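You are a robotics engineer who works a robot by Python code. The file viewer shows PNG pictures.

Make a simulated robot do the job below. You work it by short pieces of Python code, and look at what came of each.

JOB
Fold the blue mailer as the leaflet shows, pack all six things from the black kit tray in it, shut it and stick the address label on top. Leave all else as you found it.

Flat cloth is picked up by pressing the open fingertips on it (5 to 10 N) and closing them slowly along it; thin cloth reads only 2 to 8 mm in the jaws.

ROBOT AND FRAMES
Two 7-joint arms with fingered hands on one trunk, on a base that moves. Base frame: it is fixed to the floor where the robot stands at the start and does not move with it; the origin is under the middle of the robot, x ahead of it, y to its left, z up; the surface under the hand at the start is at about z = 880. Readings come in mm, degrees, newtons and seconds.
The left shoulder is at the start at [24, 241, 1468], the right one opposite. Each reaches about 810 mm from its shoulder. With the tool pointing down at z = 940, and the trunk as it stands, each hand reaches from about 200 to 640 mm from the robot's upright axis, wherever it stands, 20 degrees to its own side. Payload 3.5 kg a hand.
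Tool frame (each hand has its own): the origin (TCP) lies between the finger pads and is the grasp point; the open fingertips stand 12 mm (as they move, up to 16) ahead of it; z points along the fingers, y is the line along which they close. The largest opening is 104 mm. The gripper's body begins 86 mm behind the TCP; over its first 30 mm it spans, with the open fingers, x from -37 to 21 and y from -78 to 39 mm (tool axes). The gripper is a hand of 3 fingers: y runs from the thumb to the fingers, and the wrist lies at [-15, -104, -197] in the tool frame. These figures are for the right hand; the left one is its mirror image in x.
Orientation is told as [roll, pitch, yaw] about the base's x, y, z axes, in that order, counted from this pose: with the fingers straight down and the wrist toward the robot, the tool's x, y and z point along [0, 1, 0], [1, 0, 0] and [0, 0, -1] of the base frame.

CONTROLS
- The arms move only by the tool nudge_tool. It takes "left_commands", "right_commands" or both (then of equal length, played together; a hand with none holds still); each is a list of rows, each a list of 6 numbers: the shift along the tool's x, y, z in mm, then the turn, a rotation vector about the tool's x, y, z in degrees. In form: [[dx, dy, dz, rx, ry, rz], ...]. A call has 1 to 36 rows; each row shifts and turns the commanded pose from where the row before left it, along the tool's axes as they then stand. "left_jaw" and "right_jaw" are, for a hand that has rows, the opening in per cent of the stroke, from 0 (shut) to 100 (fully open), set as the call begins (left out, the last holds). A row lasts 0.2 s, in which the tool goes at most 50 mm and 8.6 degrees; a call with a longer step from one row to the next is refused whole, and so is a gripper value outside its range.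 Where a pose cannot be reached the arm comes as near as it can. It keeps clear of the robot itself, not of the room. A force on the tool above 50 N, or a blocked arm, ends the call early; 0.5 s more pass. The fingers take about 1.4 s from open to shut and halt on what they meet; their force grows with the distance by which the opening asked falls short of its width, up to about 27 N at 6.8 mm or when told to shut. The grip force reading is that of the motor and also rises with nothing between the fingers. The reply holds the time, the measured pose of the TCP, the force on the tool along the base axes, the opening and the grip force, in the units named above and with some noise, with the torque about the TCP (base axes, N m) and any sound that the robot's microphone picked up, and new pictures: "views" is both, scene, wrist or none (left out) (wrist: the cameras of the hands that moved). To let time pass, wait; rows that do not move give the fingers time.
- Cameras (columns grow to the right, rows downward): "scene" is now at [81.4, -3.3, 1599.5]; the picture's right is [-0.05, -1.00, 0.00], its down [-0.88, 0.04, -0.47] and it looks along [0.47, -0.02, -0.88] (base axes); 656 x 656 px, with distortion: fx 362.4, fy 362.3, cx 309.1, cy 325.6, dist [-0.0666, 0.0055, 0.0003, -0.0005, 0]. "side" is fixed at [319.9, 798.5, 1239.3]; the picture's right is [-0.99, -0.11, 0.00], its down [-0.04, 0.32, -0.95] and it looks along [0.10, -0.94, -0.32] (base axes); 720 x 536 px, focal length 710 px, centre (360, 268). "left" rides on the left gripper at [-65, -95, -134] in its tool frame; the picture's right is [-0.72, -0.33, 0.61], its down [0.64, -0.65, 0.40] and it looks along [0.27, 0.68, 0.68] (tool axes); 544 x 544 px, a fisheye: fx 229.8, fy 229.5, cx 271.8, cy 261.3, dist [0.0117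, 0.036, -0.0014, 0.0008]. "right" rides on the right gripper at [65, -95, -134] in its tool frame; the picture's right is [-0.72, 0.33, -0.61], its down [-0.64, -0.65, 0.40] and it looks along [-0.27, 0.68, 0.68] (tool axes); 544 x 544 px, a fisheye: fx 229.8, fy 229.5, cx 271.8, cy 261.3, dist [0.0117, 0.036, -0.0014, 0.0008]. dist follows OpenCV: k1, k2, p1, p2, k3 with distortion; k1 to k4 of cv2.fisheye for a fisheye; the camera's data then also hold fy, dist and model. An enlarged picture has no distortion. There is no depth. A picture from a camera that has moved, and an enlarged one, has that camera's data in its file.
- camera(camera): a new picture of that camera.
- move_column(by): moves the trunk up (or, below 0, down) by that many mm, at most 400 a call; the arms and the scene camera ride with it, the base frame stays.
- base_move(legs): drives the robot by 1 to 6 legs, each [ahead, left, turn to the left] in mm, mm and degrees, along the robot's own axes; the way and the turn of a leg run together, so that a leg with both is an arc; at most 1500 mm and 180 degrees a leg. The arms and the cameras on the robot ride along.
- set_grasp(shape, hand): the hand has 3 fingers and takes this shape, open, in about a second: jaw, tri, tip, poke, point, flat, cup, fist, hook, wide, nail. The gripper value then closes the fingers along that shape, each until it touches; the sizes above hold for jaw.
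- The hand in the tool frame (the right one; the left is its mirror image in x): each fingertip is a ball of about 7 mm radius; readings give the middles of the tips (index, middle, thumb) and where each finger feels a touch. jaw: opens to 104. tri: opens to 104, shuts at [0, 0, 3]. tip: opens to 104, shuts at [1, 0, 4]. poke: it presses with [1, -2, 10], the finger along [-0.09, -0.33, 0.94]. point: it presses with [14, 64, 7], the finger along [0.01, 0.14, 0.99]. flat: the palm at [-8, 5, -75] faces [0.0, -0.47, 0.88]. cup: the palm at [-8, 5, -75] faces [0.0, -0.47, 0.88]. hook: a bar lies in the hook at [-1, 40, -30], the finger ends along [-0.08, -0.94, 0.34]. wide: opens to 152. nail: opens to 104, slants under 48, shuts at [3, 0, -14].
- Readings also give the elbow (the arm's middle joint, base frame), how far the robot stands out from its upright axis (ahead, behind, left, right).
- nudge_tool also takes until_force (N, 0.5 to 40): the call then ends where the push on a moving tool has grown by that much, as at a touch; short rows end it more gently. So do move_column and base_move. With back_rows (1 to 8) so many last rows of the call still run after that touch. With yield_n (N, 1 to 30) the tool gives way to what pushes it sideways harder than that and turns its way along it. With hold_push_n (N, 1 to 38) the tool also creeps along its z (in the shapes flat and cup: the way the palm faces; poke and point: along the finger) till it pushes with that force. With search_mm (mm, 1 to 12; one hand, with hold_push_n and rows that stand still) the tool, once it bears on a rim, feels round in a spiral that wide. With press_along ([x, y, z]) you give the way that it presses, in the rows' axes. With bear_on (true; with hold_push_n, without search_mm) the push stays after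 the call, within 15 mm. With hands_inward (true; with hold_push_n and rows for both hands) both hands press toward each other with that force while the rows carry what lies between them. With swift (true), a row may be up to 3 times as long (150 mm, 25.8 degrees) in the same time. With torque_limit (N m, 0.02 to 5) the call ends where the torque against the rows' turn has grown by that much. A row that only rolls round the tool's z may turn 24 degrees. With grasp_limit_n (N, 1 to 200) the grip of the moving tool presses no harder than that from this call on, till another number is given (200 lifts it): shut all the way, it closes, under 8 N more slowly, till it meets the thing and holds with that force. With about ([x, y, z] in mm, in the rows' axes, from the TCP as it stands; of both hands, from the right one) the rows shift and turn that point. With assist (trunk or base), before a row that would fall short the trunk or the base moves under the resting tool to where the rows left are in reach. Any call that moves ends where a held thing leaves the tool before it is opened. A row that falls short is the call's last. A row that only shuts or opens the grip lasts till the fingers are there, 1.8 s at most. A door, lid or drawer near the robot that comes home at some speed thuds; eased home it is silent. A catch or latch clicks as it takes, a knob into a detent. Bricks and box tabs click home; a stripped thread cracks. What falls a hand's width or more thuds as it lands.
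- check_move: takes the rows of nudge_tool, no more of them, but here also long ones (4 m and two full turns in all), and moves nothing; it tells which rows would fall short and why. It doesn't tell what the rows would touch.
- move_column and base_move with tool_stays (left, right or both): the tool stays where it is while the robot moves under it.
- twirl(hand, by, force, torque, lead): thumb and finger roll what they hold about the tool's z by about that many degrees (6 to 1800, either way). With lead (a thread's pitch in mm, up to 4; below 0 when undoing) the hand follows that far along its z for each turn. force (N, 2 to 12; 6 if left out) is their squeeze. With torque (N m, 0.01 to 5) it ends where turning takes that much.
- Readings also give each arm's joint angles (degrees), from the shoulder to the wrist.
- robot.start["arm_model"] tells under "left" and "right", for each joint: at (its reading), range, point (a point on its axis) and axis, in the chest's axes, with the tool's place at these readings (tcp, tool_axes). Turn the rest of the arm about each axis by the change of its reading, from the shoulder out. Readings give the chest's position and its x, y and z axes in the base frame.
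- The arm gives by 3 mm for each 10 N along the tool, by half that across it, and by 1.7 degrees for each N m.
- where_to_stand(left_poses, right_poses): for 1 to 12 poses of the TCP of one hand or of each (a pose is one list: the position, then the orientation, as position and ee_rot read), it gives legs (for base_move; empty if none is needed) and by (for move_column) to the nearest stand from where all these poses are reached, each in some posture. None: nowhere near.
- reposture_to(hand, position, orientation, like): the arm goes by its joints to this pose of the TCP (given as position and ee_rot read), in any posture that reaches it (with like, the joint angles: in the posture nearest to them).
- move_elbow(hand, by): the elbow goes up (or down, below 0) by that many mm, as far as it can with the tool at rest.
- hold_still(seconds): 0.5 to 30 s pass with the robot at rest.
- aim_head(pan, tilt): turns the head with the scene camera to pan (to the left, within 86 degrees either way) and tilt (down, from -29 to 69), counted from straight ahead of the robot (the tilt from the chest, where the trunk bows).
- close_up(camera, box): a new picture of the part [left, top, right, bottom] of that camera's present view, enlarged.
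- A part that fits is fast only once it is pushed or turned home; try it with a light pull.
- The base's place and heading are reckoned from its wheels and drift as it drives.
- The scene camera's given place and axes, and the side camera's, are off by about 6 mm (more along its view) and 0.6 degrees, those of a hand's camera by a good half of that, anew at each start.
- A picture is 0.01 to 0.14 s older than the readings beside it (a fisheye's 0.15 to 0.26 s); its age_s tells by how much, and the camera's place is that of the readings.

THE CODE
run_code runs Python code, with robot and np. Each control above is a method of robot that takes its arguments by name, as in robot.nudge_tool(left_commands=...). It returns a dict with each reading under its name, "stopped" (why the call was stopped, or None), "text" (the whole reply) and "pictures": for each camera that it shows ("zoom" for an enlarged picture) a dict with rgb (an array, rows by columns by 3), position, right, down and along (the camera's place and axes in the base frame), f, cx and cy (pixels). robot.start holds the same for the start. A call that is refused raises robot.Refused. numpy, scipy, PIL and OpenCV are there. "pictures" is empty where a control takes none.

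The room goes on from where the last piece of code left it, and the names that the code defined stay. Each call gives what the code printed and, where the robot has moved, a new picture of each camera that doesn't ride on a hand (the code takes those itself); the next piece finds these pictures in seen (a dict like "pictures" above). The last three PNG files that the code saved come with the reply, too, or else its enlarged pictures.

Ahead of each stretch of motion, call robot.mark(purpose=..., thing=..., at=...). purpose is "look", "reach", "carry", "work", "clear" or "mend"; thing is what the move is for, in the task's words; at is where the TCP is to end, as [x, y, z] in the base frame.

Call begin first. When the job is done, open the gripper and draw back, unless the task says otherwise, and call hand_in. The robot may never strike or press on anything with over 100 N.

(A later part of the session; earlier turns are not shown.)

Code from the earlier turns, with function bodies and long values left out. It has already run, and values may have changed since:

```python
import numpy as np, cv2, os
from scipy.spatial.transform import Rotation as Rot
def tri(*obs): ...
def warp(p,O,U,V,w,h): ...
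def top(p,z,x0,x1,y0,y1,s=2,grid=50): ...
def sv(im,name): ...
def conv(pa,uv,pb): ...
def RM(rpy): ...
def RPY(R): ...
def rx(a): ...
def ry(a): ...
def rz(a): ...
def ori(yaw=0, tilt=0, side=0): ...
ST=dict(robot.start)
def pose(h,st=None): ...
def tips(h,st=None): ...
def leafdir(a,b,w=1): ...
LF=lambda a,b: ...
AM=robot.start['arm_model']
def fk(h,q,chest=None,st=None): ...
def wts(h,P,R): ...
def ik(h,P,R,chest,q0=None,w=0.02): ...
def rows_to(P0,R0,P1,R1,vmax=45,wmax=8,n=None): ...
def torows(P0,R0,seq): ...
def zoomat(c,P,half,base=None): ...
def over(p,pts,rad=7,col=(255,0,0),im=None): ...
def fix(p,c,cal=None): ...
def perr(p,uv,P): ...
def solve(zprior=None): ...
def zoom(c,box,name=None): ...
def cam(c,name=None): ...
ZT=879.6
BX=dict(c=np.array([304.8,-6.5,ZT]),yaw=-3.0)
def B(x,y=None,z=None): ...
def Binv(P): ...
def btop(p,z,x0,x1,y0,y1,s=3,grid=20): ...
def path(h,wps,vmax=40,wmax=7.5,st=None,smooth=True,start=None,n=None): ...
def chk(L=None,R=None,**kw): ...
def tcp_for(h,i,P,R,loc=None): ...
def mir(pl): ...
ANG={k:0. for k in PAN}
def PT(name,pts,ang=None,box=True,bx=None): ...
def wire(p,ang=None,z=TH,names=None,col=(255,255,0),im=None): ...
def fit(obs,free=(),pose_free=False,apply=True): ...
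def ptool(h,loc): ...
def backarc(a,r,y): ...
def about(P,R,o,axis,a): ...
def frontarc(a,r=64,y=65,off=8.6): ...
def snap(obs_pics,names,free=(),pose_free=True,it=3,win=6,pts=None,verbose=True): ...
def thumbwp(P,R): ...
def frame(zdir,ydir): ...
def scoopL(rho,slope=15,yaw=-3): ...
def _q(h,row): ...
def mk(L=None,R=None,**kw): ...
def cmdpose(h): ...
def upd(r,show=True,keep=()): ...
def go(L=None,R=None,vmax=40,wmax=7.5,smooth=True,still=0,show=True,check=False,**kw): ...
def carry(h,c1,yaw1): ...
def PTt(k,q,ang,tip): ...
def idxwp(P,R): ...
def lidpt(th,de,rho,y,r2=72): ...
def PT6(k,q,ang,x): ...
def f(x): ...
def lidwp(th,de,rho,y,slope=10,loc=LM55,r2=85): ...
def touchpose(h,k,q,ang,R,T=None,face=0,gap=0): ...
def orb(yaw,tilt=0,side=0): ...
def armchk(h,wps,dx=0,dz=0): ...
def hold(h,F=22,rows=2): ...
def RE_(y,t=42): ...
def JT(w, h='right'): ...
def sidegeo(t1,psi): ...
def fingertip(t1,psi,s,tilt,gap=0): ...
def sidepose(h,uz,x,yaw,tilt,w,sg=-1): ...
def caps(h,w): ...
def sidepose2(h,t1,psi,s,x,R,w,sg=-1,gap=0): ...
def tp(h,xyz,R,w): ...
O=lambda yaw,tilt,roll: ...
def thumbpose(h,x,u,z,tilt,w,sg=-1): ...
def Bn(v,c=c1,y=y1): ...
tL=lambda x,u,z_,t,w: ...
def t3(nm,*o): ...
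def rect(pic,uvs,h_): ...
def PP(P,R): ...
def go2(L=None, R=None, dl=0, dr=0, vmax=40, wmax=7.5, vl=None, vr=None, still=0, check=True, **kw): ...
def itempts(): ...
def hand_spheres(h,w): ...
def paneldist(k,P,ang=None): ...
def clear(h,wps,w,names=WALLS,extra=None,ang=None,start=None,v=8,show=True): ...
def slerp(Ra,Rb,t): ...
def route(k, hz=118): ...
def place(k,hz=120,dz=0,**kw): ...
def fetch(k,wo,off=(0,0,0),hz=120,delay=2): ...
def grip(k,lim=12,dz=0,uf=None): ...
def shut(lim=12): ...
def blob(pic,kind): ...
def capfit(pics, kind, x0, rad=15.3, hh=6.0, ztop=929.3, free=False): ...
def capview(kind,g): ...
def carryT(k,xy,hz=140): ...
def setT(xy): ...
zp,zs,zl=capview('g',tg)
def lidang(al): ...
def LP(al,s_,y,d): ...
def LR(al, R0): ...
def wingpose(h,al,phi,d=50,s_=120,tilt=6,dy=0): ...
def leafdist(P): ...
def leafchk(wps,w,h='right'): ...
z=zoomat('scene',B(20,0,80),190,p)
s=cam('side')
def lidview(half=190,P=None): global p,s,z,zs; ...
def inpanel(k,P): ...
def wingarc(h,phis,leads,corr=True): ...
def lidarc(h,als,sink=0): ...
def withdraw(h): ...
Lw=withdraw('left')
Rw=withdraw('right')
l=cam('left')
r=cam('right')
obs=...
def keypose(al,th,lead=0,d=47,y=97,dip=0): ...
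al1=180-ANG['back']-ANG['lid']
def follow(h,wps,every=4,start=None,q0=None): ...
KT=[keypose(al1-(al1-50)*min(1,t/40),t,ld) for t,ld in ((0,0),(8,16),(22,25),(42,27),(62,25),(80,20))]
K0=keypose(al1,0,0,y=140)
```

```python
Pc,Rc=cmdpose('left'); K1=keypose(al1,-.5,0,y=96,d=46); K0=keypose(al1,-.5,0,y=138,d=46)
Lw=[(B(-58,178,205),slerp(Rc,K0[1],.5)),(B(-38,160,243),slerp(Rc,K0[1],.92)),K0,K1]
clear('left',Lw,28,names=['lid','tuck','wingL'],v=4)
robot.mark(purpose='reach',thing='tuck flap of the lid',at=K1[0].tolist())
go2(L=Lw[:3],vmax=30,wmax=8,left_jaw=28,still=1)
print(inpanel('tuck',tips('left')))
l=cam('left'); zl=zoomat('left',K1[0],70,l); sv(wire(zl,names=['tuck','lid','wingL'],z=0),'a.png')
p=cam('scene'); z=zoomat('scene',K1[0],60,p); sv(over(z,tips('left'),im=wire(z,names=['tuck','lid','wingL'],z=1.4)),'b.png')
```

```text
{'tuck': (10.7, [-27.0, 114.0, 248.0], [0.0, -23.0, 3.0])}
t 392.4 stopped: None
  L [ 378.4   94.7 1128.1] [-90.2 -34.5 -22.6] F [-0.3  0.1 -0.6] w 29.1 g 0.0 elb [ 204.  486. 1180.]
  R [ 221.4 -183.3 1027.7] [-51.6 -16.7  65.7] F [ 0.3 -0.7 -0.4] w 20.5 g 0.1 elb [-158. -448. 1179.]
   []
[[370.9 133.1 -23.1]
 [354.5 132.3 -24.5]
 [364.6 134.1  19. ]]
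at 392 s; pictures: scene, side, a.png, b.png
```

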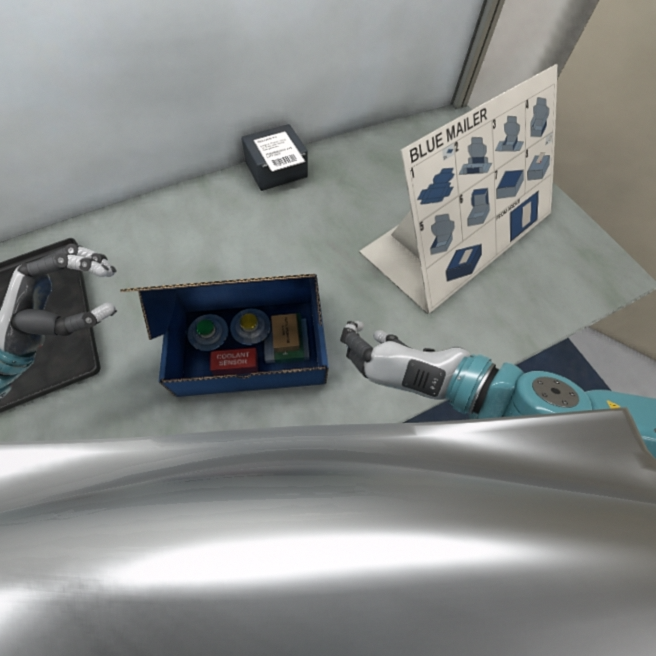

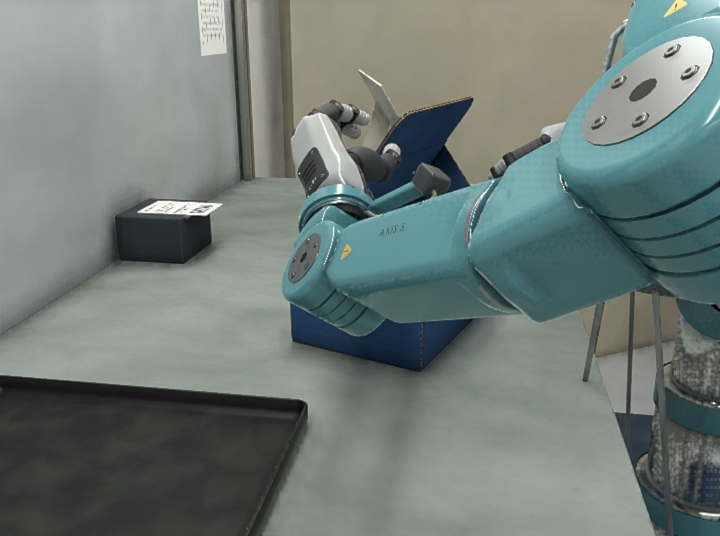

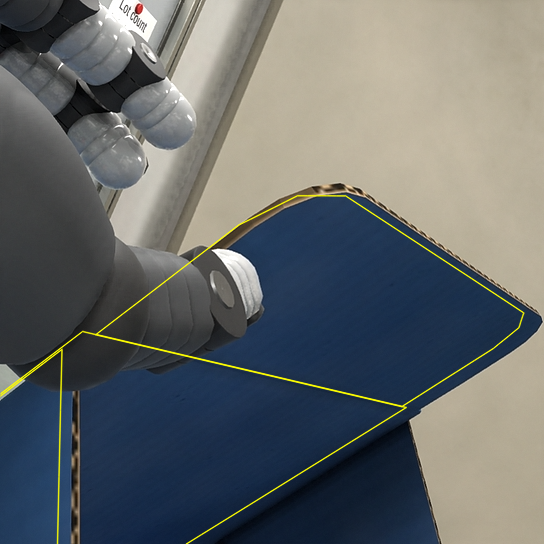

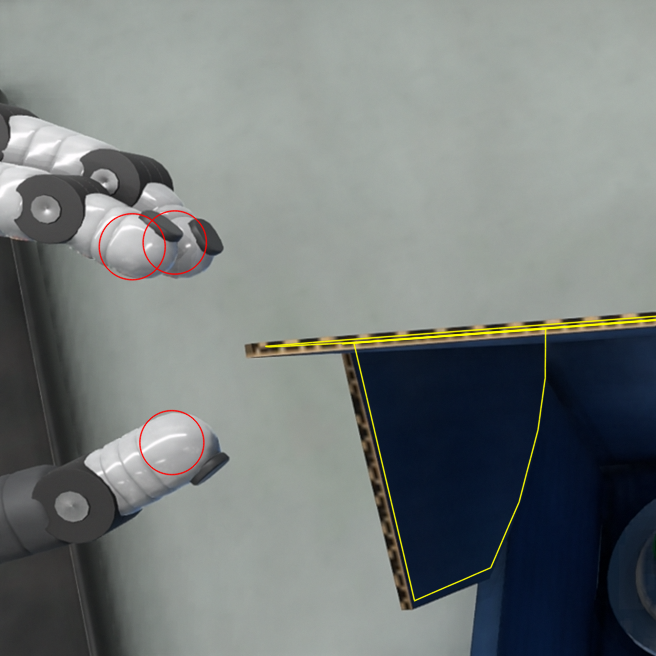

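```python
go2(L=[K1],vmax=18)
r=shut(200); print(inpanel('tuck',tips('left')))
KT=[keypose(al1-(al1-50)*min(1,t/40),t,ld,y=96,d=46) for t,ld in ((8,14),(20,22),(33,25),(46,25),(60,22),(72,16),(82,12))]
robot.mark(purpose='work',thing='tuck flap of the lid',at=KT[-1][0].tolist())
go(L=KT[:4],vmax=9,wmax=6.5,check=True,still=1); print(ST['left_moment'])
ANG.update(lid=lidang(50),tuck=46)
lidview(150,B(0,0,90)); sv(wire(z),'a.png'); sv(wire(zs),'b.png')
r=cam('right'); zr=zoomat('right',B(0,0,150),110,r); sv(wire(zr),'c.png')
```

```text
t 393.6 stopped: None
  L [ 362.7   56.1 1128. ] [-90.  -34.7 -22.7] F [-0.2 -0.5 -0.3] w 29.1 g 0.0 elb [ 203.  468. 1158.]
  R [ 221.5 -183.4 1027.6] [-51.6 -16.7  65.7] F [0.2 0.  0.5] w 20.5 g 0.1 elb [-158. -448. 1179.]
   []
t 395.3 stopped: None
  L [ 362.7   56.  1127.8] [-89.9 -34.6 -22.8] F [-0.6 -0.9 -0.3] w 0.0 g 26.6 elb [ 203.  468. 1158.]
  R [ 221.3 -183.6 1027.5] [-51.6 -16.7  65.7] F [ 0.1  0.5 -0.6] w 20.5 g 0.1 elb [-158. -448. 1179.]
[[-7.0, -1.5, 4.2], [11.0, 0.1, 1.5], [-0.5, -2.8, 3.5]]
[[371.1  91.6  -5.5]
 [353.3  92.3  -7. ]
 [364.5  92.5   4.9]]
t 398.5 stopped: None
  L [ 332.9   70.1 1085.9] [ 91.  -69.4 156.4] F [ 0.4  1.2 -1.1] w 0.0 g 27.2 elb [ 237.  374. 1084.]
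  R [ 221.4 -183.3 1027.6] [-51.6 -16.7  65.7] F [-0.3  0.3  0.4] w 20.5 g 0.0 elb [-161. -442. 1179.]
   ['left_touch: [[-9.3, 5.2, 5.2], [6.4, -7.9, -1.3], [-3.2, -3.3, 2.8]]']
[0.0, 0.28, -0.04]
left tips [[-70.2, 91.6, 212.2], [-52.7, 97.7, 207.9], [-64.8, 93.3, 197.5]]
right tips [[-69.1, -163.4, 145.5], [-57.7, -167.4, 159.1], [-66.7, -195.9, 140.9]]
at 399 s; pictures: scene, side, a.png, b.png, c.png
```

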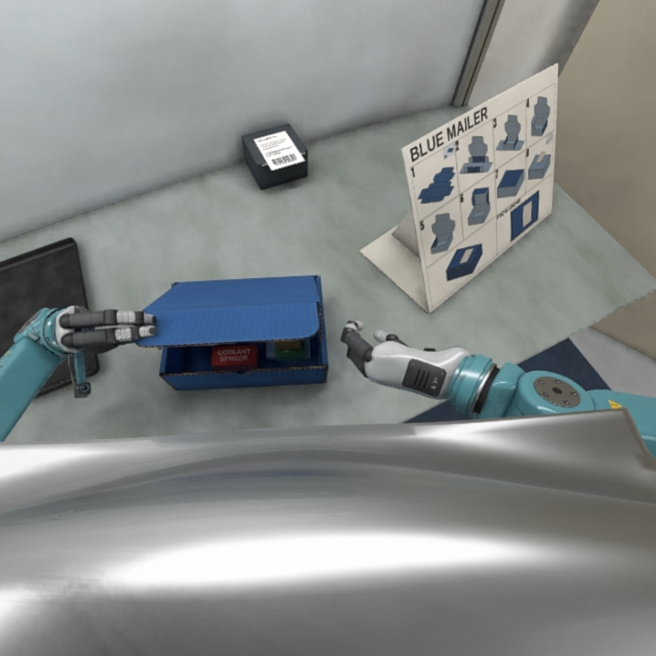

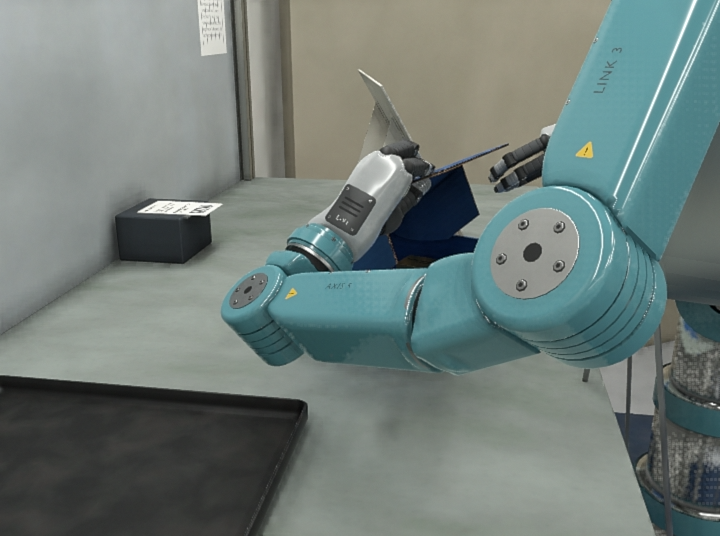

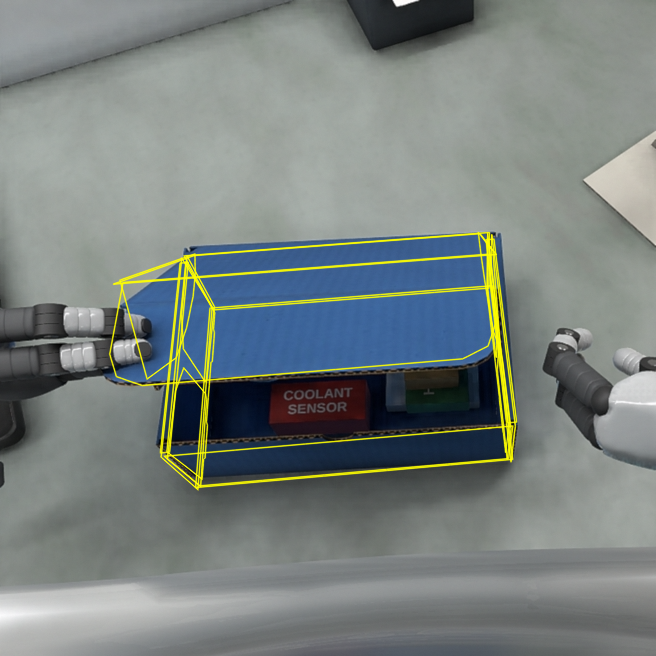

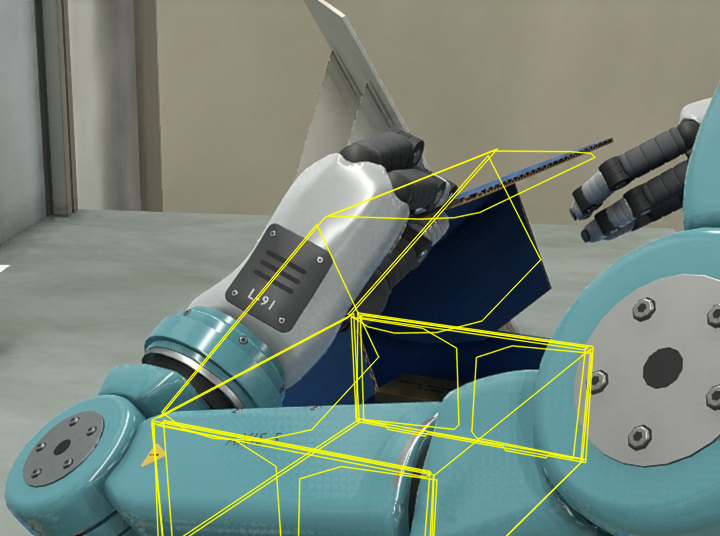

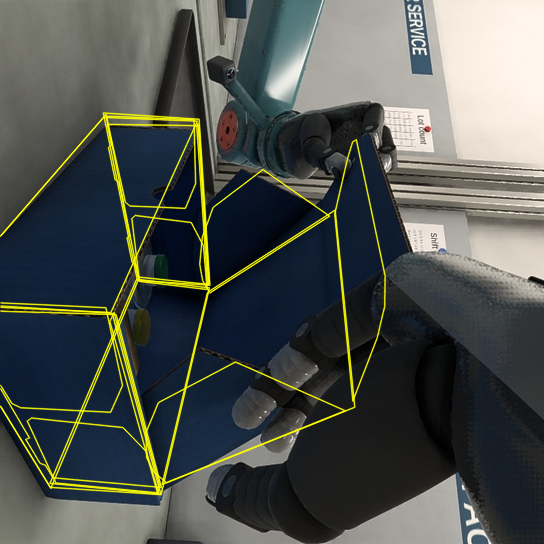

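```python
sv(z['rgb'],'a.png'); sv(zr['rgb'],'c.png')
l=cam('left'); sv(l['rgb'],'b.png')
```

```text
at 399 s; pictures: a.png, c.png, b.png
```

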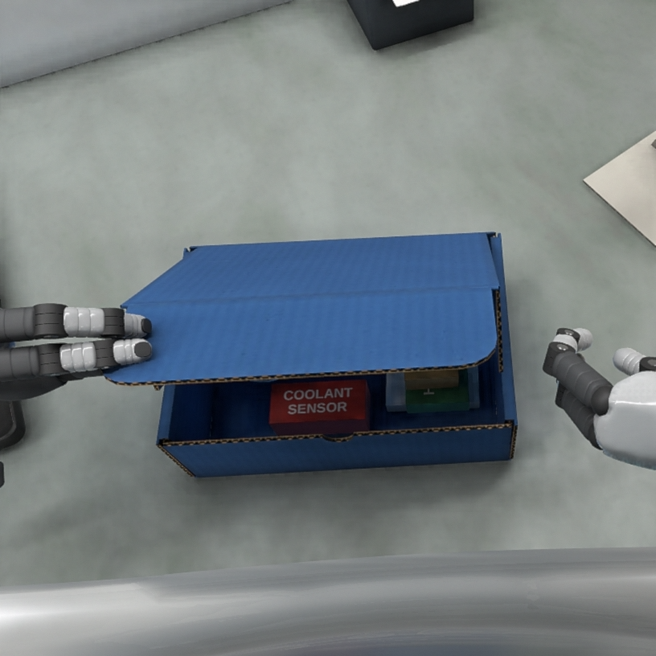

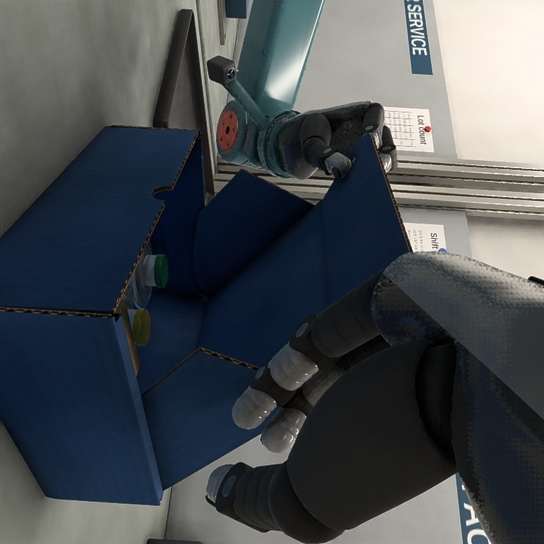

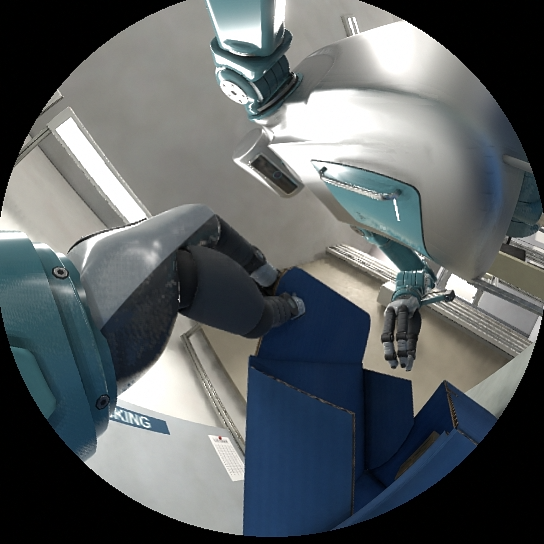

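```python
obs=[(z,(121,307),'lid',(318.3,114.3,1.4)),(z,(498,289),'lid',(318.3,-114.3,1.4)),(z,(162,442),'front',(-158.3,122,1.4)),(z,(513,423),'front',(-158.3,-122,1.4)),(z,(195,477),'floor',(-82.7,126,0)),(z,(513,459),'floor',(-82.7,-126,0)),(z,(189,248),'back',(159.3,122,1.4)),(z,(494,234),'back',(159.3,-122,1.4)),
 (zs,(551,288),'wingR',(287.3,-184,1.4)),(zs,(514,184),'wingR',(311.5,-114.3,1.4)),(zs,(609,140),'tuck',(388,-96,1.4)),(z,(470,366),'tuck',(390,-88,1.4)),(z,(140,384),'tuck',(390,88,1.4))]
fit(obs,free=['lid','tuck','back','front'],pose_free=True); print('alpha',180-ANG['back']-ANG['lid'])
sv(wire(z),'a.png'); sv(wire(zr),'b.png')
print(inpanel('tuck',tips('left')),ST['left_fingertips'])
```

```text
{'lid': 48.8, 'tuck': 18.4, 'back': 89.1, 'front': 89.4} [358.4 -47.6 879.6] -24.09 res [1.5 1.7 2.4 0.8 1.1 0.6 1.2 2.3 1.8 3.  2.3 4.  3.7]
alpha 42.16466843440937
[[368.8  91.9  -6.3]
 [351.3  98.4  -9.3]
 [358.   93.8   5. ]] [[-5.2, 8.2, 5.0], [9.6, -1.9, -1.1], [-5.3, -7.4, 3.2]]
at 399 s; pictures: a.png, b.png
```

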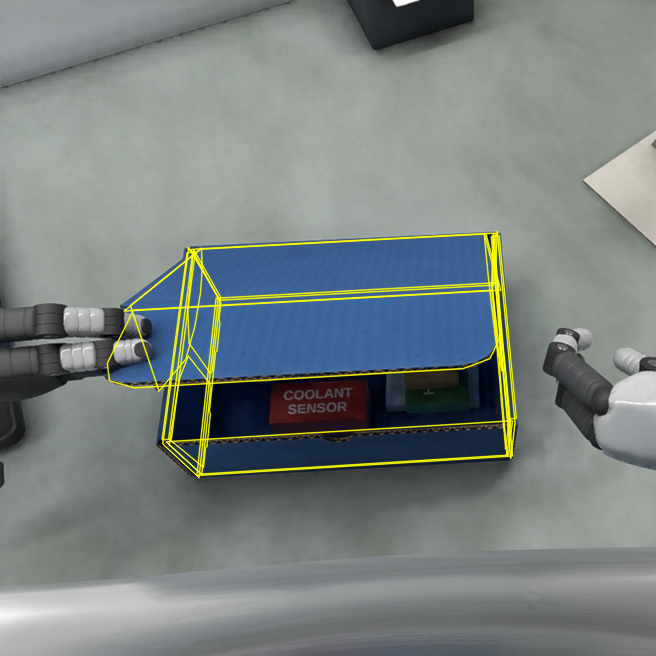

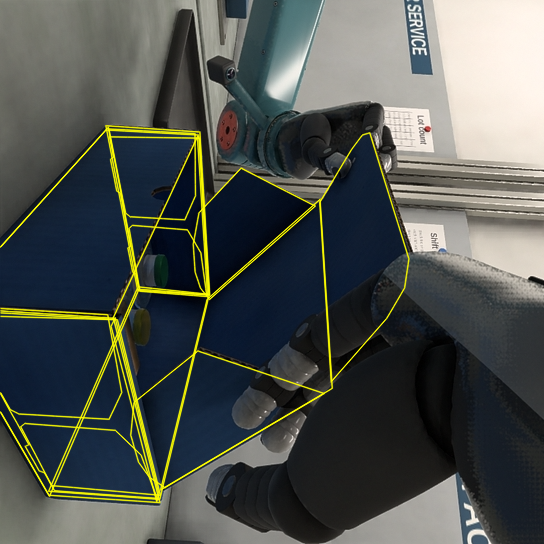

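```python
ch=np.array(ST['chest position']); sh=fk('right',ST['right_joint angles'])[2][1]; print(sh)
res=[]
for w in (10,45):
  S=hand_spheres('right',w)
  for yaw in (60,70,80,90,100):
    for tilt in (0,10,20):
        for side in (-20,-10,0,10,20):
            R=orb(yaw,tilt,side)
            for zz in (55,68):
                for y in (80,65,50,35,20):
                    lo,hi=80,150
                    for _ in range(8):
                        x=(lo+hi)/2; W=B(x,y,zz)+S[:,:3]@R.T; d=paneldist('back',W[:32],{'back':87})-S[:32,3]
                        if d.min()<0 or Binv(W[[0,15,30]])[:,0].min()<85: lo=x
                        else: hi=x
                    wr=B(x,y,zz)+R@[-15,-104,-197]
                    if np.linalg.norm(wr-sh)>570: continue
                    dl=(paneldist('lid',W[32:])-S[32:,3]).min(); db=(paneldist('back',W[32:])-S[32:,3]).min()
                    if dl>7 and db>1: res.append((y,round(dl),round(np.linalg.norm(wr-sh)),w,yaw,tilt,side,round(x,1),zz,S[d.argmin(),:3].round().tolist()))
                    break
res.sort(reverse=True)
for r_ in res[:14]: print(r_)
```

```text
[ -76.3 -199.3 1336.1]
(80, 20, 563, 45, 100, 0, -10, 109.3, 68, [6.0, 38.0, -13.0])
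(80, 18, 558, 45, 100, 10, -10, 107.6, 68, [6.0, 35.0, -9.0])
(80, 16, 562, 10, 100, 0, -10, 107.1, 68, [6.0, 23.0, -13.0])
(80, 15, 569, 10, 100, 0, -10, 110.4, 55, [6.0, 28.0, -26.0])
(80, 14, 557, 10, 100, 10, -10, 105.4, 68, [6.0, 23.0, -13.0])
(80, 11, 566, 45, 100, 10, -10, 110.4, 55, [6.0, 39.0, -19.0])
(80, 9, 570, 45, 90, 0, 0, 100.5, 68, [6.0, 38.0, -13.0])
(80, 9, 570, 10, 90, 0, 0, 100.5, 68, [6.0, 23.0, -13.0])
(80, 9, 564, 10, 100, 10, -10, 108.2, 55, [6.0, 28.0, -26.0])
(80, 8, 561, 45, 90, 10, 0, 100.5, 68, [6.0, 33.0, -5.0])
(80, 8, 561, 10, 90, 10, 0, 100.5, 68, [6.0, 20.0, -9.0])
(80, 8, 545, 45, 90, 0, -10, 102.7, 68, [6.0, 38.0, -13.0])
(80, 8, 545, 10, 90, 0, -10, 102.7, 68, [6.0, 23.0, -13.0])
(80, 8, 539, 45, 100, 0, -20, 112.5, 68, [6.0, 39.0, -19.0])
at 399 s; pictures: none, as the robot has not moved
```

```python
p=cam('scene'); s=cam('side'); l=cam('left'); r_=cam('right')
sv(np.hstack([l['rgb'],r_['rgb']]),'hands.png')
sv(p['rgb'],'scene.png'); sv(s['rgb'],'side.png')
```

```text
at 399 s; pictures: hands.png, scene.png, side.png
```

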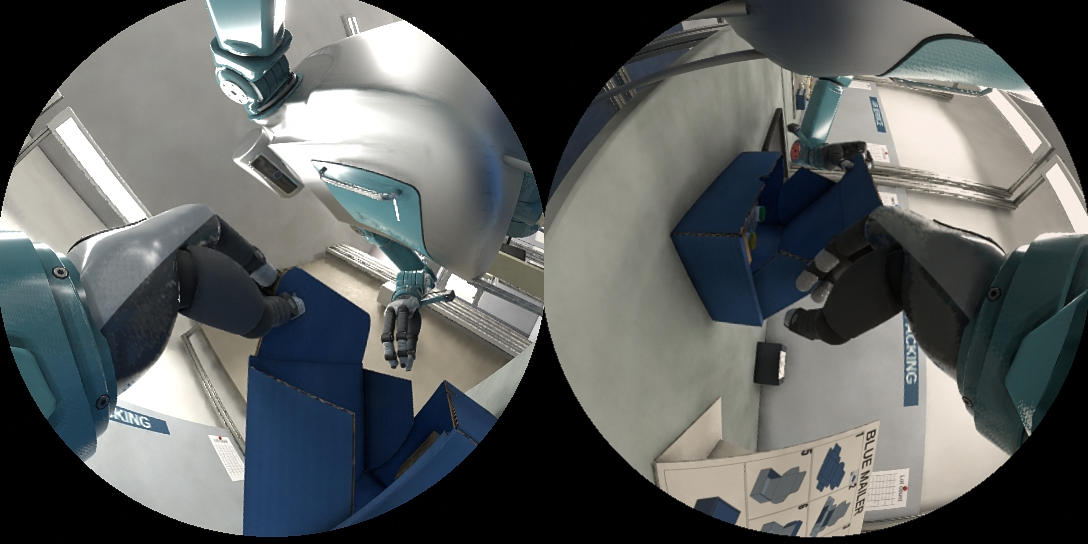

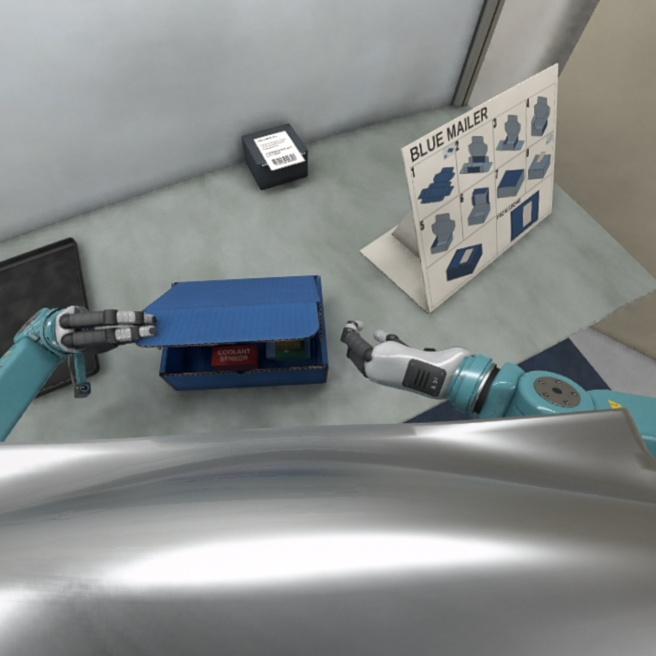

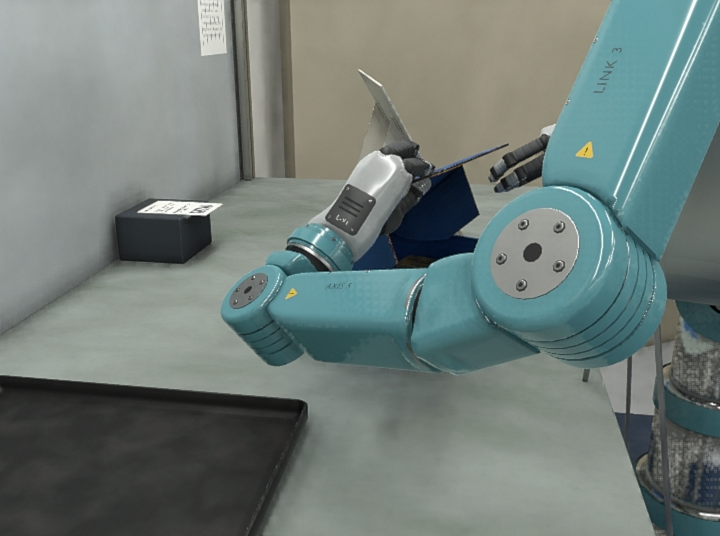

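```python
print(Binv(pose('right')[0]).round(1), ST['right_joint angles'], ST['left_joint angles'])
Rst=orb(100,10,-10)
W=[(B(-10,-150,195),slerp(pose('right')[1],Rst,0.45)),(B(75,-70,190),slerp(pose('right')[1],Rst,0.9)),(B(113,30,135),Rst),(B(116,80,72),Rst)]
clear('right',W,10); leafchk(W,10); q=follow('right',W,every=3)
chk(R=W)
for w in (10,):
    print(Binv(W[-1][0]+JT(w)@Rst.T).round(1))
```

```text
[ -69.7 -179.8  148. ] [7.7, 63.5, -63.0, 142.5, -32.8, -26.0, 14.8] [5.8, 35.5, -19.7, 82.1, -20.8, 99.4, 53.4]
{'back': (13.9, [116.0, 80.0, 72.0], [6.0, 23.0, -13.0]), 'lid': (13.9, [116.0, 80.0, 72.0], [6.0, 23.0, -13.0])}
leaflet: hand (74, [438.0, -111.0, 1053.0], [-15.0, -104.0, -197.0, 52.0]) forearm (62, [451.0, -96.0, 1042.0], [160.0, -372.0, 1258.0])
   [ -56. -173.  162.] [ 22.  64. -70. 143. -16. -27.   9.] 4.3 elb [-130. -461. 1194.] wr [  58. -260. 1147.]
   [ -18. -154.  194.] [ 57.  61. -83. 140.  32. -32.  -7.] 0.1 elb [ -51. -485. 1239.] wr [ 133. -276. 1214.]
   [  22. -127.  194.] [ 73.  51. -89. 125.  63. -31. -22.] 0.0 elb [  16. -479. 1263.] wr [ 212. -281. 1232.]
   [ 61. -88. 192.] [ 77.  38. -88. 108.  88. -37. -39.] 0.0 elb [  79. -450. 1266.] wr [ 294. -272. 1241.]
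   [ 88. -48. 184.] [ 76.  26. -86.  92.  98. -43. -48.] 0.0 elb [ 125. -412. 1258.] wr [ 354. -253. 1238.]
   [106.  -2. 159.] [ 74.  15. -85.  78. 101. -44. -54.] 0.0 elb [ 159. -366. 1243.] wr [ 396. -220. 1214.]
   [114.  38. 128.] [ 71.   5. -85.  63. 103. -45. -61.] 0.0 elb [ 181. -316. 1227.] wr [ 426. -188. 1183.]
   [117.  70.  88.] [ 67.  -5. -83.  47. 104. -45. -70.] 0.0 elb [ 191. -265. 1209.] wr [ 442. -159. 1143.]
   [116.  80.  72.] [ 65.  -8. -83.  41. 105. -45. -75.] 0.0 elb [ 192. -244. 1203.] wr [ 445. -150. 1127.]
13 rows; right hand would fall short: row 1, 2 (row 1: joint 4 at its end (1 is at the shoulder); short by 15.0 mm and 3.0 degrees; another posture of the arm reaches the last pose; with assist the robot looks for a place from which the rows are in reach)
right fingertips at the last pose, as now bent (base frame): [[496.0, -5.0, 950.0], [512.0, -10.0, 952.0], [494.0, -38.0, 946.0]]
[[108.7  90.7  69.6]
 [125.4  92.1  72.5]
 [118.7  67.2  67.1]]
at 399 s; pictures: scene, side
```

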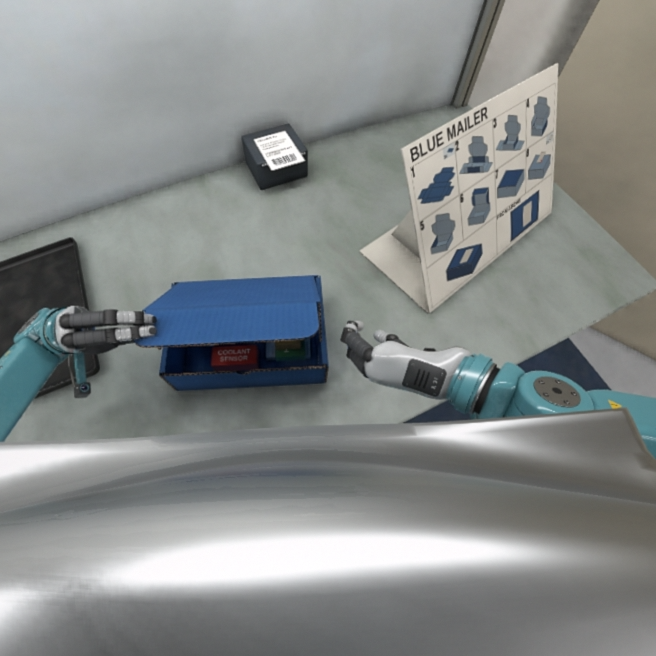

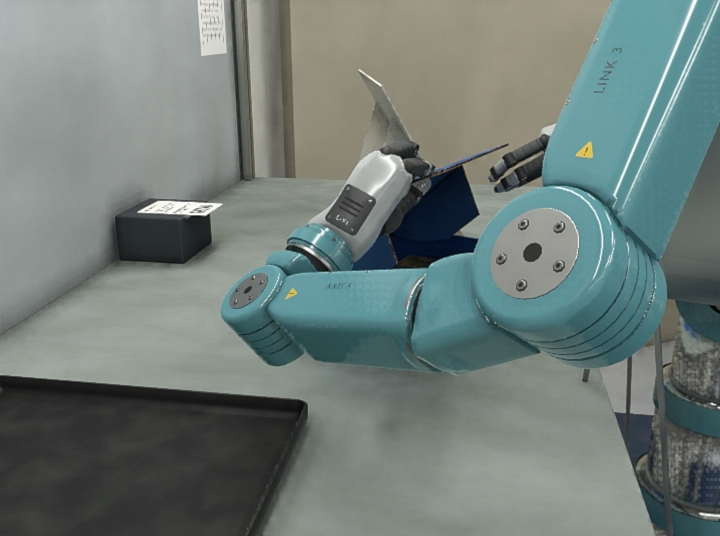

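```python
R0=pose('right')[1]
for (yw,tl,sd) in ((100,10,-10),(100,0,-10),(95,10,-5),(90,10,-5),(90,15,0),(100,10,0)):
    Rst=orb(yw,tl,sd); S=hand_spheres('right',10)
    for zz in (62,):
        for x in np.arange(120,85,-0.5):
            Wd=B(x,78,zz)+S[:,:3]@Rst.T; d=paneldist('back',Wd)-S[:,3]; dl=paneldist('lid',Wd)-S[:,3]
            if min(d.min(),dl.min())<0.3: break
        q,e,pts=ik('right',B(x,78,zz),Rst,np.array(ST['chest position']),np.array([65,-8,-83,41,105,-45,-75.]))
        print((yw,tl,sd),zz,x,round(d.min(),1),Binv(Wd[d.argmin()]).round(),round(dl.min(),1),q.round(),round(e,1), 'tipclear',(d[[0,15]]).round(1))
print(AM['right']['range'])
```

```text
(100, 10, -10) 62 104.0 0.2 [91. 98. 84.] 0.2 [ 64.  -6. -84.  46. 104. -42. -72.] 0.0 tipclear [ 6.1 22.7]
(100, 0, -10) 62 105.5 -0.2 [ 92. 102.  80.] -0.2 [ 69. -11. -91.  43.  98. -45. -62.] 0.0 tipclear [ 7.7 24.3]
(95, 10, -5) 62 101.0 0.1 [92. 98. 78.] 0.2 [ 64.  -7. -85.  44. 104. -43. -66.] 0.0 tipclear [ 3.7 20.6]
(90, 10, -5) 62 99.0 -0.1 [92. 99. 78.] -0.0 [ 65.  -4. -88.  51.  99. -37. -54.] 0.0 tipclear [ 2.7 19.6]
(90, 15, 0) 62 98.0 0.1 [92. 97. 81.] 0.1 [ 62.  -5. -81.  44. 108. -43. -67.] 0.0 tipclear [ 1.3 18.3]
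(100, 10, 0) 62 101.5 0.0 [92. 97. 79.] 0.0 [ 66. -22. -76.  12. 112. -59. -88.] 1.3 tipclear [ 2.9 19.8]
[[-66.0, 170.0], [-23.0, 147.0], [-147.0, 147.0], [2.0, 144.0], [-164.0, 164.0], [-115.0, 115.0], [-172.0, 172.0]]
at 399 s; pictures: none, as the robot has not moved
```

```python
Rst=orb(90,15,0)
W=[(B(-15,-172,165),slerp(R0,Rst,0.12)),(B(50,-105,190),slerp(R0,Rst,0.65)),(B(100,-10,165),Rst),(B(107,60,100),Rst),(B(105,76,66),Rst),(B(99.5,78,62),Rst)]
clear('right',W,10); leafchk(W,10); q=follow('right',W,every=4)
chk(R=W)
SR=hand_spheres('right',10); SL=hand_spheres('left',0)
def hh(PR,RR,PL,RL,wr=10,wl=0):
    a=hand_spheres('right',wr); b=hand_spheres('left',wl)
    A=PR+a[:,:3]@RR.T; Bq=PL+b[:,:3]@RL.T
    return (np.linalg.norm(A[:,None]-Bq[None],axis=2)-a[:,3][:,None]-b[:,3][None]).min()
print('hand-hand now',min(hh(P,R,*pose('left')) for P,R in path('right',W,start=cmdpose('right'),vmax=20,wmax=6)))
print(Binv(pose('left')[0]), inpanel('tuck',tips('left')).round(1), ST['left_force'] if 'left_force' in ST else [k for k in ST])
for al,th,ld in ((42,18,45),(42,35,40),(42,50,30),(41,65,20),(41,80,10),(41,85,5)):
    P,R=keypose(al,th,ld,d=44,y=93); q,e,pts=ik('left',P,R,np.array(ST['chest position']))
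    print(al,th,ld,Binv(P).round(),q.round(),round(e,1),'wr',Binv(pts[5]).round(),'hh',round(hh(*W[-1],P,R)))
print(np.degrees(Rot.from_matrix(pose('left')[1]@keypose(42,18,45,d=44,y=93)[1].T).as_rotvec()).round(1))
```

```text
{'back': (1.6, [100.0, 78.0, 62.0], [6.0, 23.0, -13.0]), 'lid': (1.6, [100.0, 78.0, 62.0], [6.0, 23.0, -13.0]), 'wingL': (12.0, [100.0, 78.0, 62.0], [6.0, 23.0, -13.0])}
leaflet: hand (55, [441.0, -103.0, 1047.0], [-15.0, -104.0, -197.0, 52.0]) forearm (43, [452.0, -89.0, 1039.0], [157.0, -363.0, 1234.0])
   [ -51. -179.  153.] [ 16.  64. -66. 142. -23. -26.  12.] 0.0 elb [-142. -455. 1187.] wr [  53. -260. 1136.]
   [   7. -158.  174.] [ 51.  59. -81. 134.  21. -27.  -0.] 0.0 elb [ -55. -479. 1222.] wr [ 141. -283. 1184.]
   [  49. -106.  190.] [ 77.  45. -93. 116.  74. -27. -22.] 0.1 elb [  48. -468. 1270.] wr [ 254. -283. 1226.]
   [ 85. -48. 179.] [ 75.  29. -88.  93.  99. -36. -41.] 0.0 elb [ 116. -419. 1254.] wr [ 345. -261. 1222.]
   [104.   8. 154.] [ 72.  13. -84.  71. 109. -44. -51.] 0.0 elb [ 162. -356. 1234.] wr [ 408. -228. 1197.]
   [107.  57. 105.] [ 67.   1. -84.  55. 109. -43. -59.] 0.0 elb [ 181. -295. 1208.] wr [ 431. -184. 1148.]
   [100.  78.  62.] [ 62.  -6. -82.  43. 110. -42. -68.] 0.0 elb [ 183. -255. 1189.] wr [ 433. -162. 1105.]
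14 rows; every row is in reach
right fingertips at the last pose, as now bent (base frame): [[482.0, 0.0, 942.0], [498.0, -7.0, 942.0], [475.0, -32.0, 934.0]]
hand-hand now 147.04368553277905
[-71.4  97.1 206.3] [[368.8  91.9  -6.3]
 [351.3  98.4  -9.3]
 [358.   93.8   5. ]] ['stopped', 'text', 'time', 'left_position', 'left_ee_rot', 'left_contact_force', 'left_moment', 'left_gripper_width', 'left_grasp_force', 'left_shape', 'left_fingertips', 'left_touch', 'left_joint angles', 'left_elbow', 'right_position', 'right_ee_rot', 'right_contact_force', 'right_moment', 'right_gripper_width', 'right_grasp_force', 'right_shape', 'right_fingertips', 'right_joint angles', 'right_elbow', "left joints allow a turn about the tool's z of", 'trunk travel left (down, up)', 'robot x, y, heading', 'stands out', 'chest position', 'chest axes', 'head pan, tilt', 'pictures']
42 18 45 [-77.  93. 206.] [  6.  35. -20.  82. -21. 100.  53.] 0.0 wr [-25. 290. 113.] hh 150
42 35 40 [-80.  93. 193.] [  9.  34. -20.  79. -27. 107.  44.] 0.0 wr [-11. 290. 113.] hh 146
42 50 30 [-80.  93. 181.] [ 10.  33. -20.  76. -30. 110.  39.] 0.0 wr [ -4. 290. 108.] hh 142
41 65 20 [-79.  93. 167.] [ 13.  32. -21.  72. -34. 114.  32.] 0.0 wr [  4. 290. 103.] hh 137
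41 80 10 [-73.  93. 157.] [ 17.  34. -29.  69. -33. 114.  23.] 0.0 wr [ 16. 290. 100.] hh 129
41 85 5 [-71.  93. 154.] [ 19.  34. -31.  67. -32. 114.  22.] 0.0 wr [ 18. 290.  97.] hh 127
[-0.2  0.5  1.4]
at 399 s; pictures: scene, side
```

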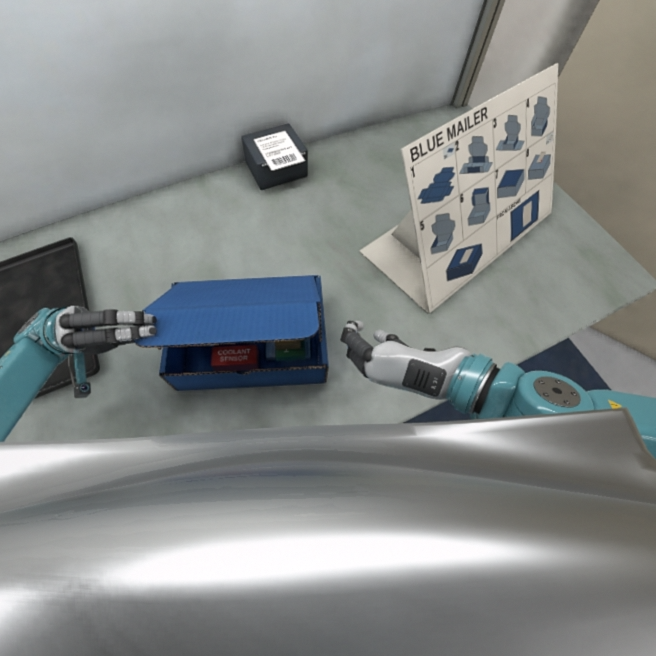

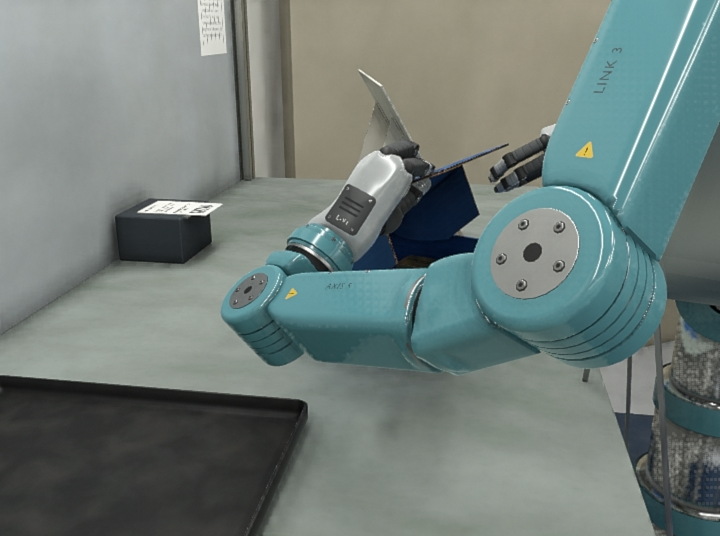

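```python
robot.mark(purpose='reach',thing='blue mailer',at=W[-1][0].round().tolist())
r=go2(R=W,vmax=38,still=2,right_jaw=10)
print(Binv(tips('right')).round(1), ST['right_contact_force'], ST['left_contact_force'], ST['left_moment'])
lidview()
sv(np.hstack([wire(z,names=['back','front','lid','tuck','outL','outR'])]),'z.png')
```

```text
t 401.9 stopped: None
  L [ 332.5   67.5 1086. ] [ 90.6 -69.7 156.6] F [-0.3  1.1  0.2] w 0.0 g 27.0 elb [ 237.  374. 1084.]
  R [481.1 -17.  942.4] [  0.2 -15.1  66. ] F [ 1.5 -0.9  0. ] w 11.0 g 0.0 elb [ 186. -260. 1194.]
   ['left_touch: [[-8.0, 4.9, 5.6], [6.3, -7.0, -0.3], [-1.6, -4.2, 2.9]]', 'right_touch: [[15.2, 22.1, -11.3], -, -]']
[[ 93.6  90.9  62.5]
 [109.9  89.5  63.3]
 [ 99.1  65.8  56.5]] [1.5, -0.9, 0.0] [-0.3, 1.1, 0.2] [0.06, 0.33, -0.03]
left tips [[-78.3, 89.4, 212.3], [-61.0, 95.8, 207.9], [-72.6, 91.5, 198.1]]
right tips [[93.6, 90.9, 62.5], [109.9, 89.5, 63.3], [99.1, 65.8, 56.5]]
at 402 s; pictures: scene, side, z.png
```

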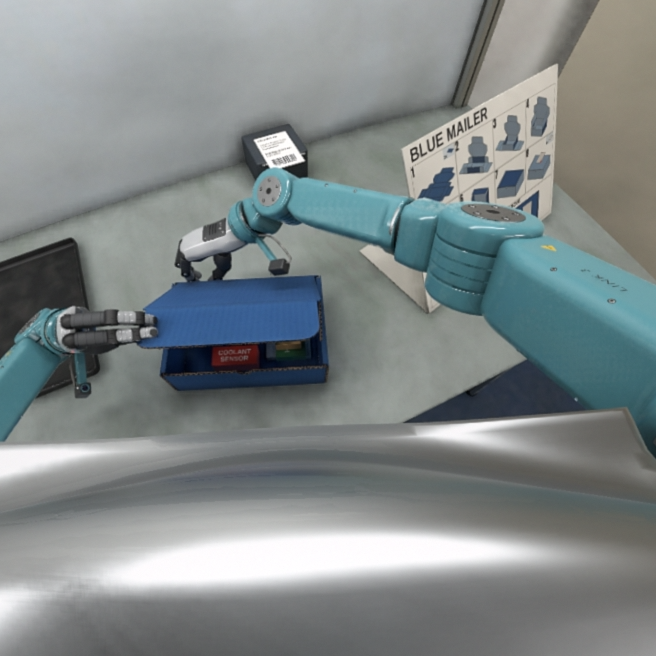

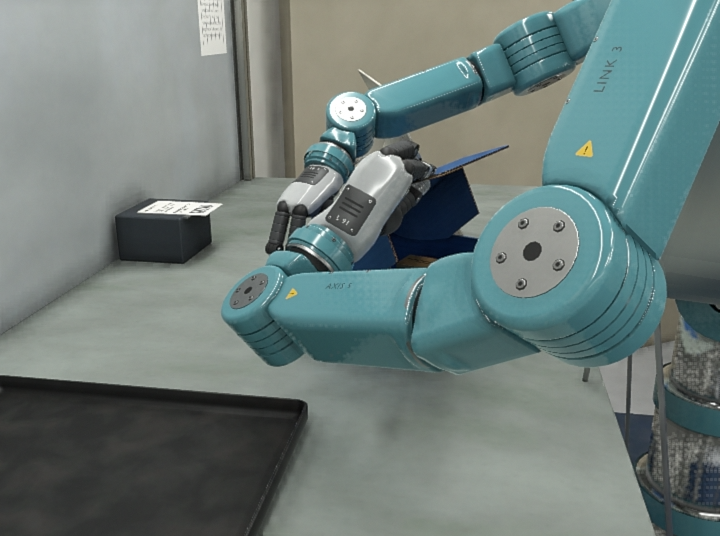

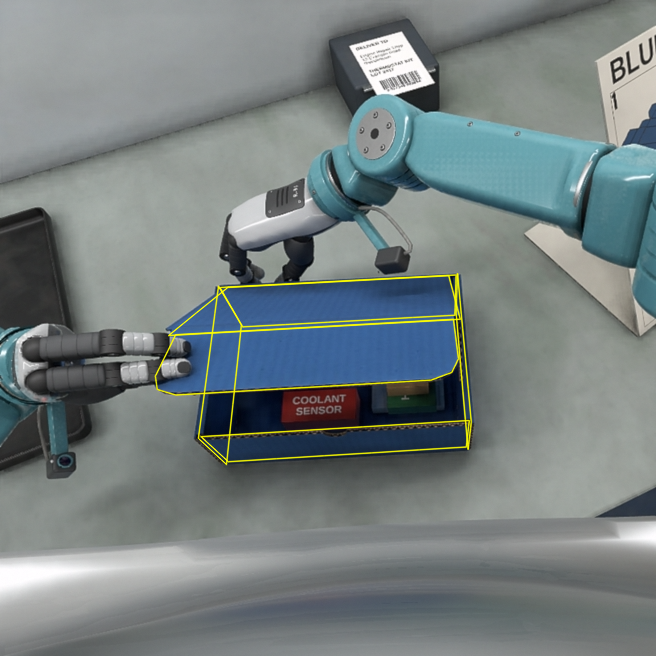

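```python
Pc,Rc=cmdpose('left'); print(Binv(Pc).round(1), Binv(keypose(42,18,45,d=39,y=97)[0]).round(1))
KW=[keypose(al,th,ld,d=39,y=96) for al,th,ld in ((42.5,28,42),(43,40,36),(43,52,29))]
for P,R in KW: print(Binv(P).round(1))
robot.mark(purpose='work',thing='tuck flap of the blue mailer',at=KW[-1][0].round().tolist())
r=go2(L=KW,vmax=8,wmax=3,still=2)
print(ST['left_moment'])
lidview()
l=cam('left')
sv(np.hstack([wire(z,{'lid':lidang(43),'tuck':52},names=['back','front','lid','tuck','outL','outR'])]),'z.png'); sv(wire(zs,{'lid':lidang(43),'tuck':52},names=['lid','tuck']),'zs.png'); sv(wire(l,{'lid':lidang(43),'tuck':52},names=['lid','tuck','front']),'l.png')
```

```text
[-70.8  95.9 205.4] [-71.9  97.  203.5]
[-73.3  96.  198.3]
[-73.7  96.  191.5]
[-73.5  96.  183.3]
t 404.1 stopped: None
  L [ 329.2   69.8 1064. ] [ 90.1 -52.7 155.5] F [-2.9  1.7  1.4] w 0.0 g 26.6 elb [ 249.  351. 1082.]
  R [481.2 -17.1 942.6] [  0.2 -15.   65.9] F [2.6 0.9 0.9] w 9.4 g 0.0 elb [ 186. -260. 1194.]
   ['left_touch: [[-8.6, 3.7, 5.4], [8.0, -5.9, 0.6], [-0.5, -3.1, 1.5]]', 'right_touch: [[14.1, 21.6, -11.1], -, -]']
[-0.01, 0.25, -0.04]
left tips [[-83.7, 89.8, 186.3], [-65.4, 94.5, 191.6], [-72.9, 92.9, 176.4]]
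right tips [[92.9, 91.5, 62.4], [110.0, 89.5, 63.4], [99.2, 65.7, 56.7]]
at 404 s; pictures: scene, side, z.png, zs.png, l.png
```

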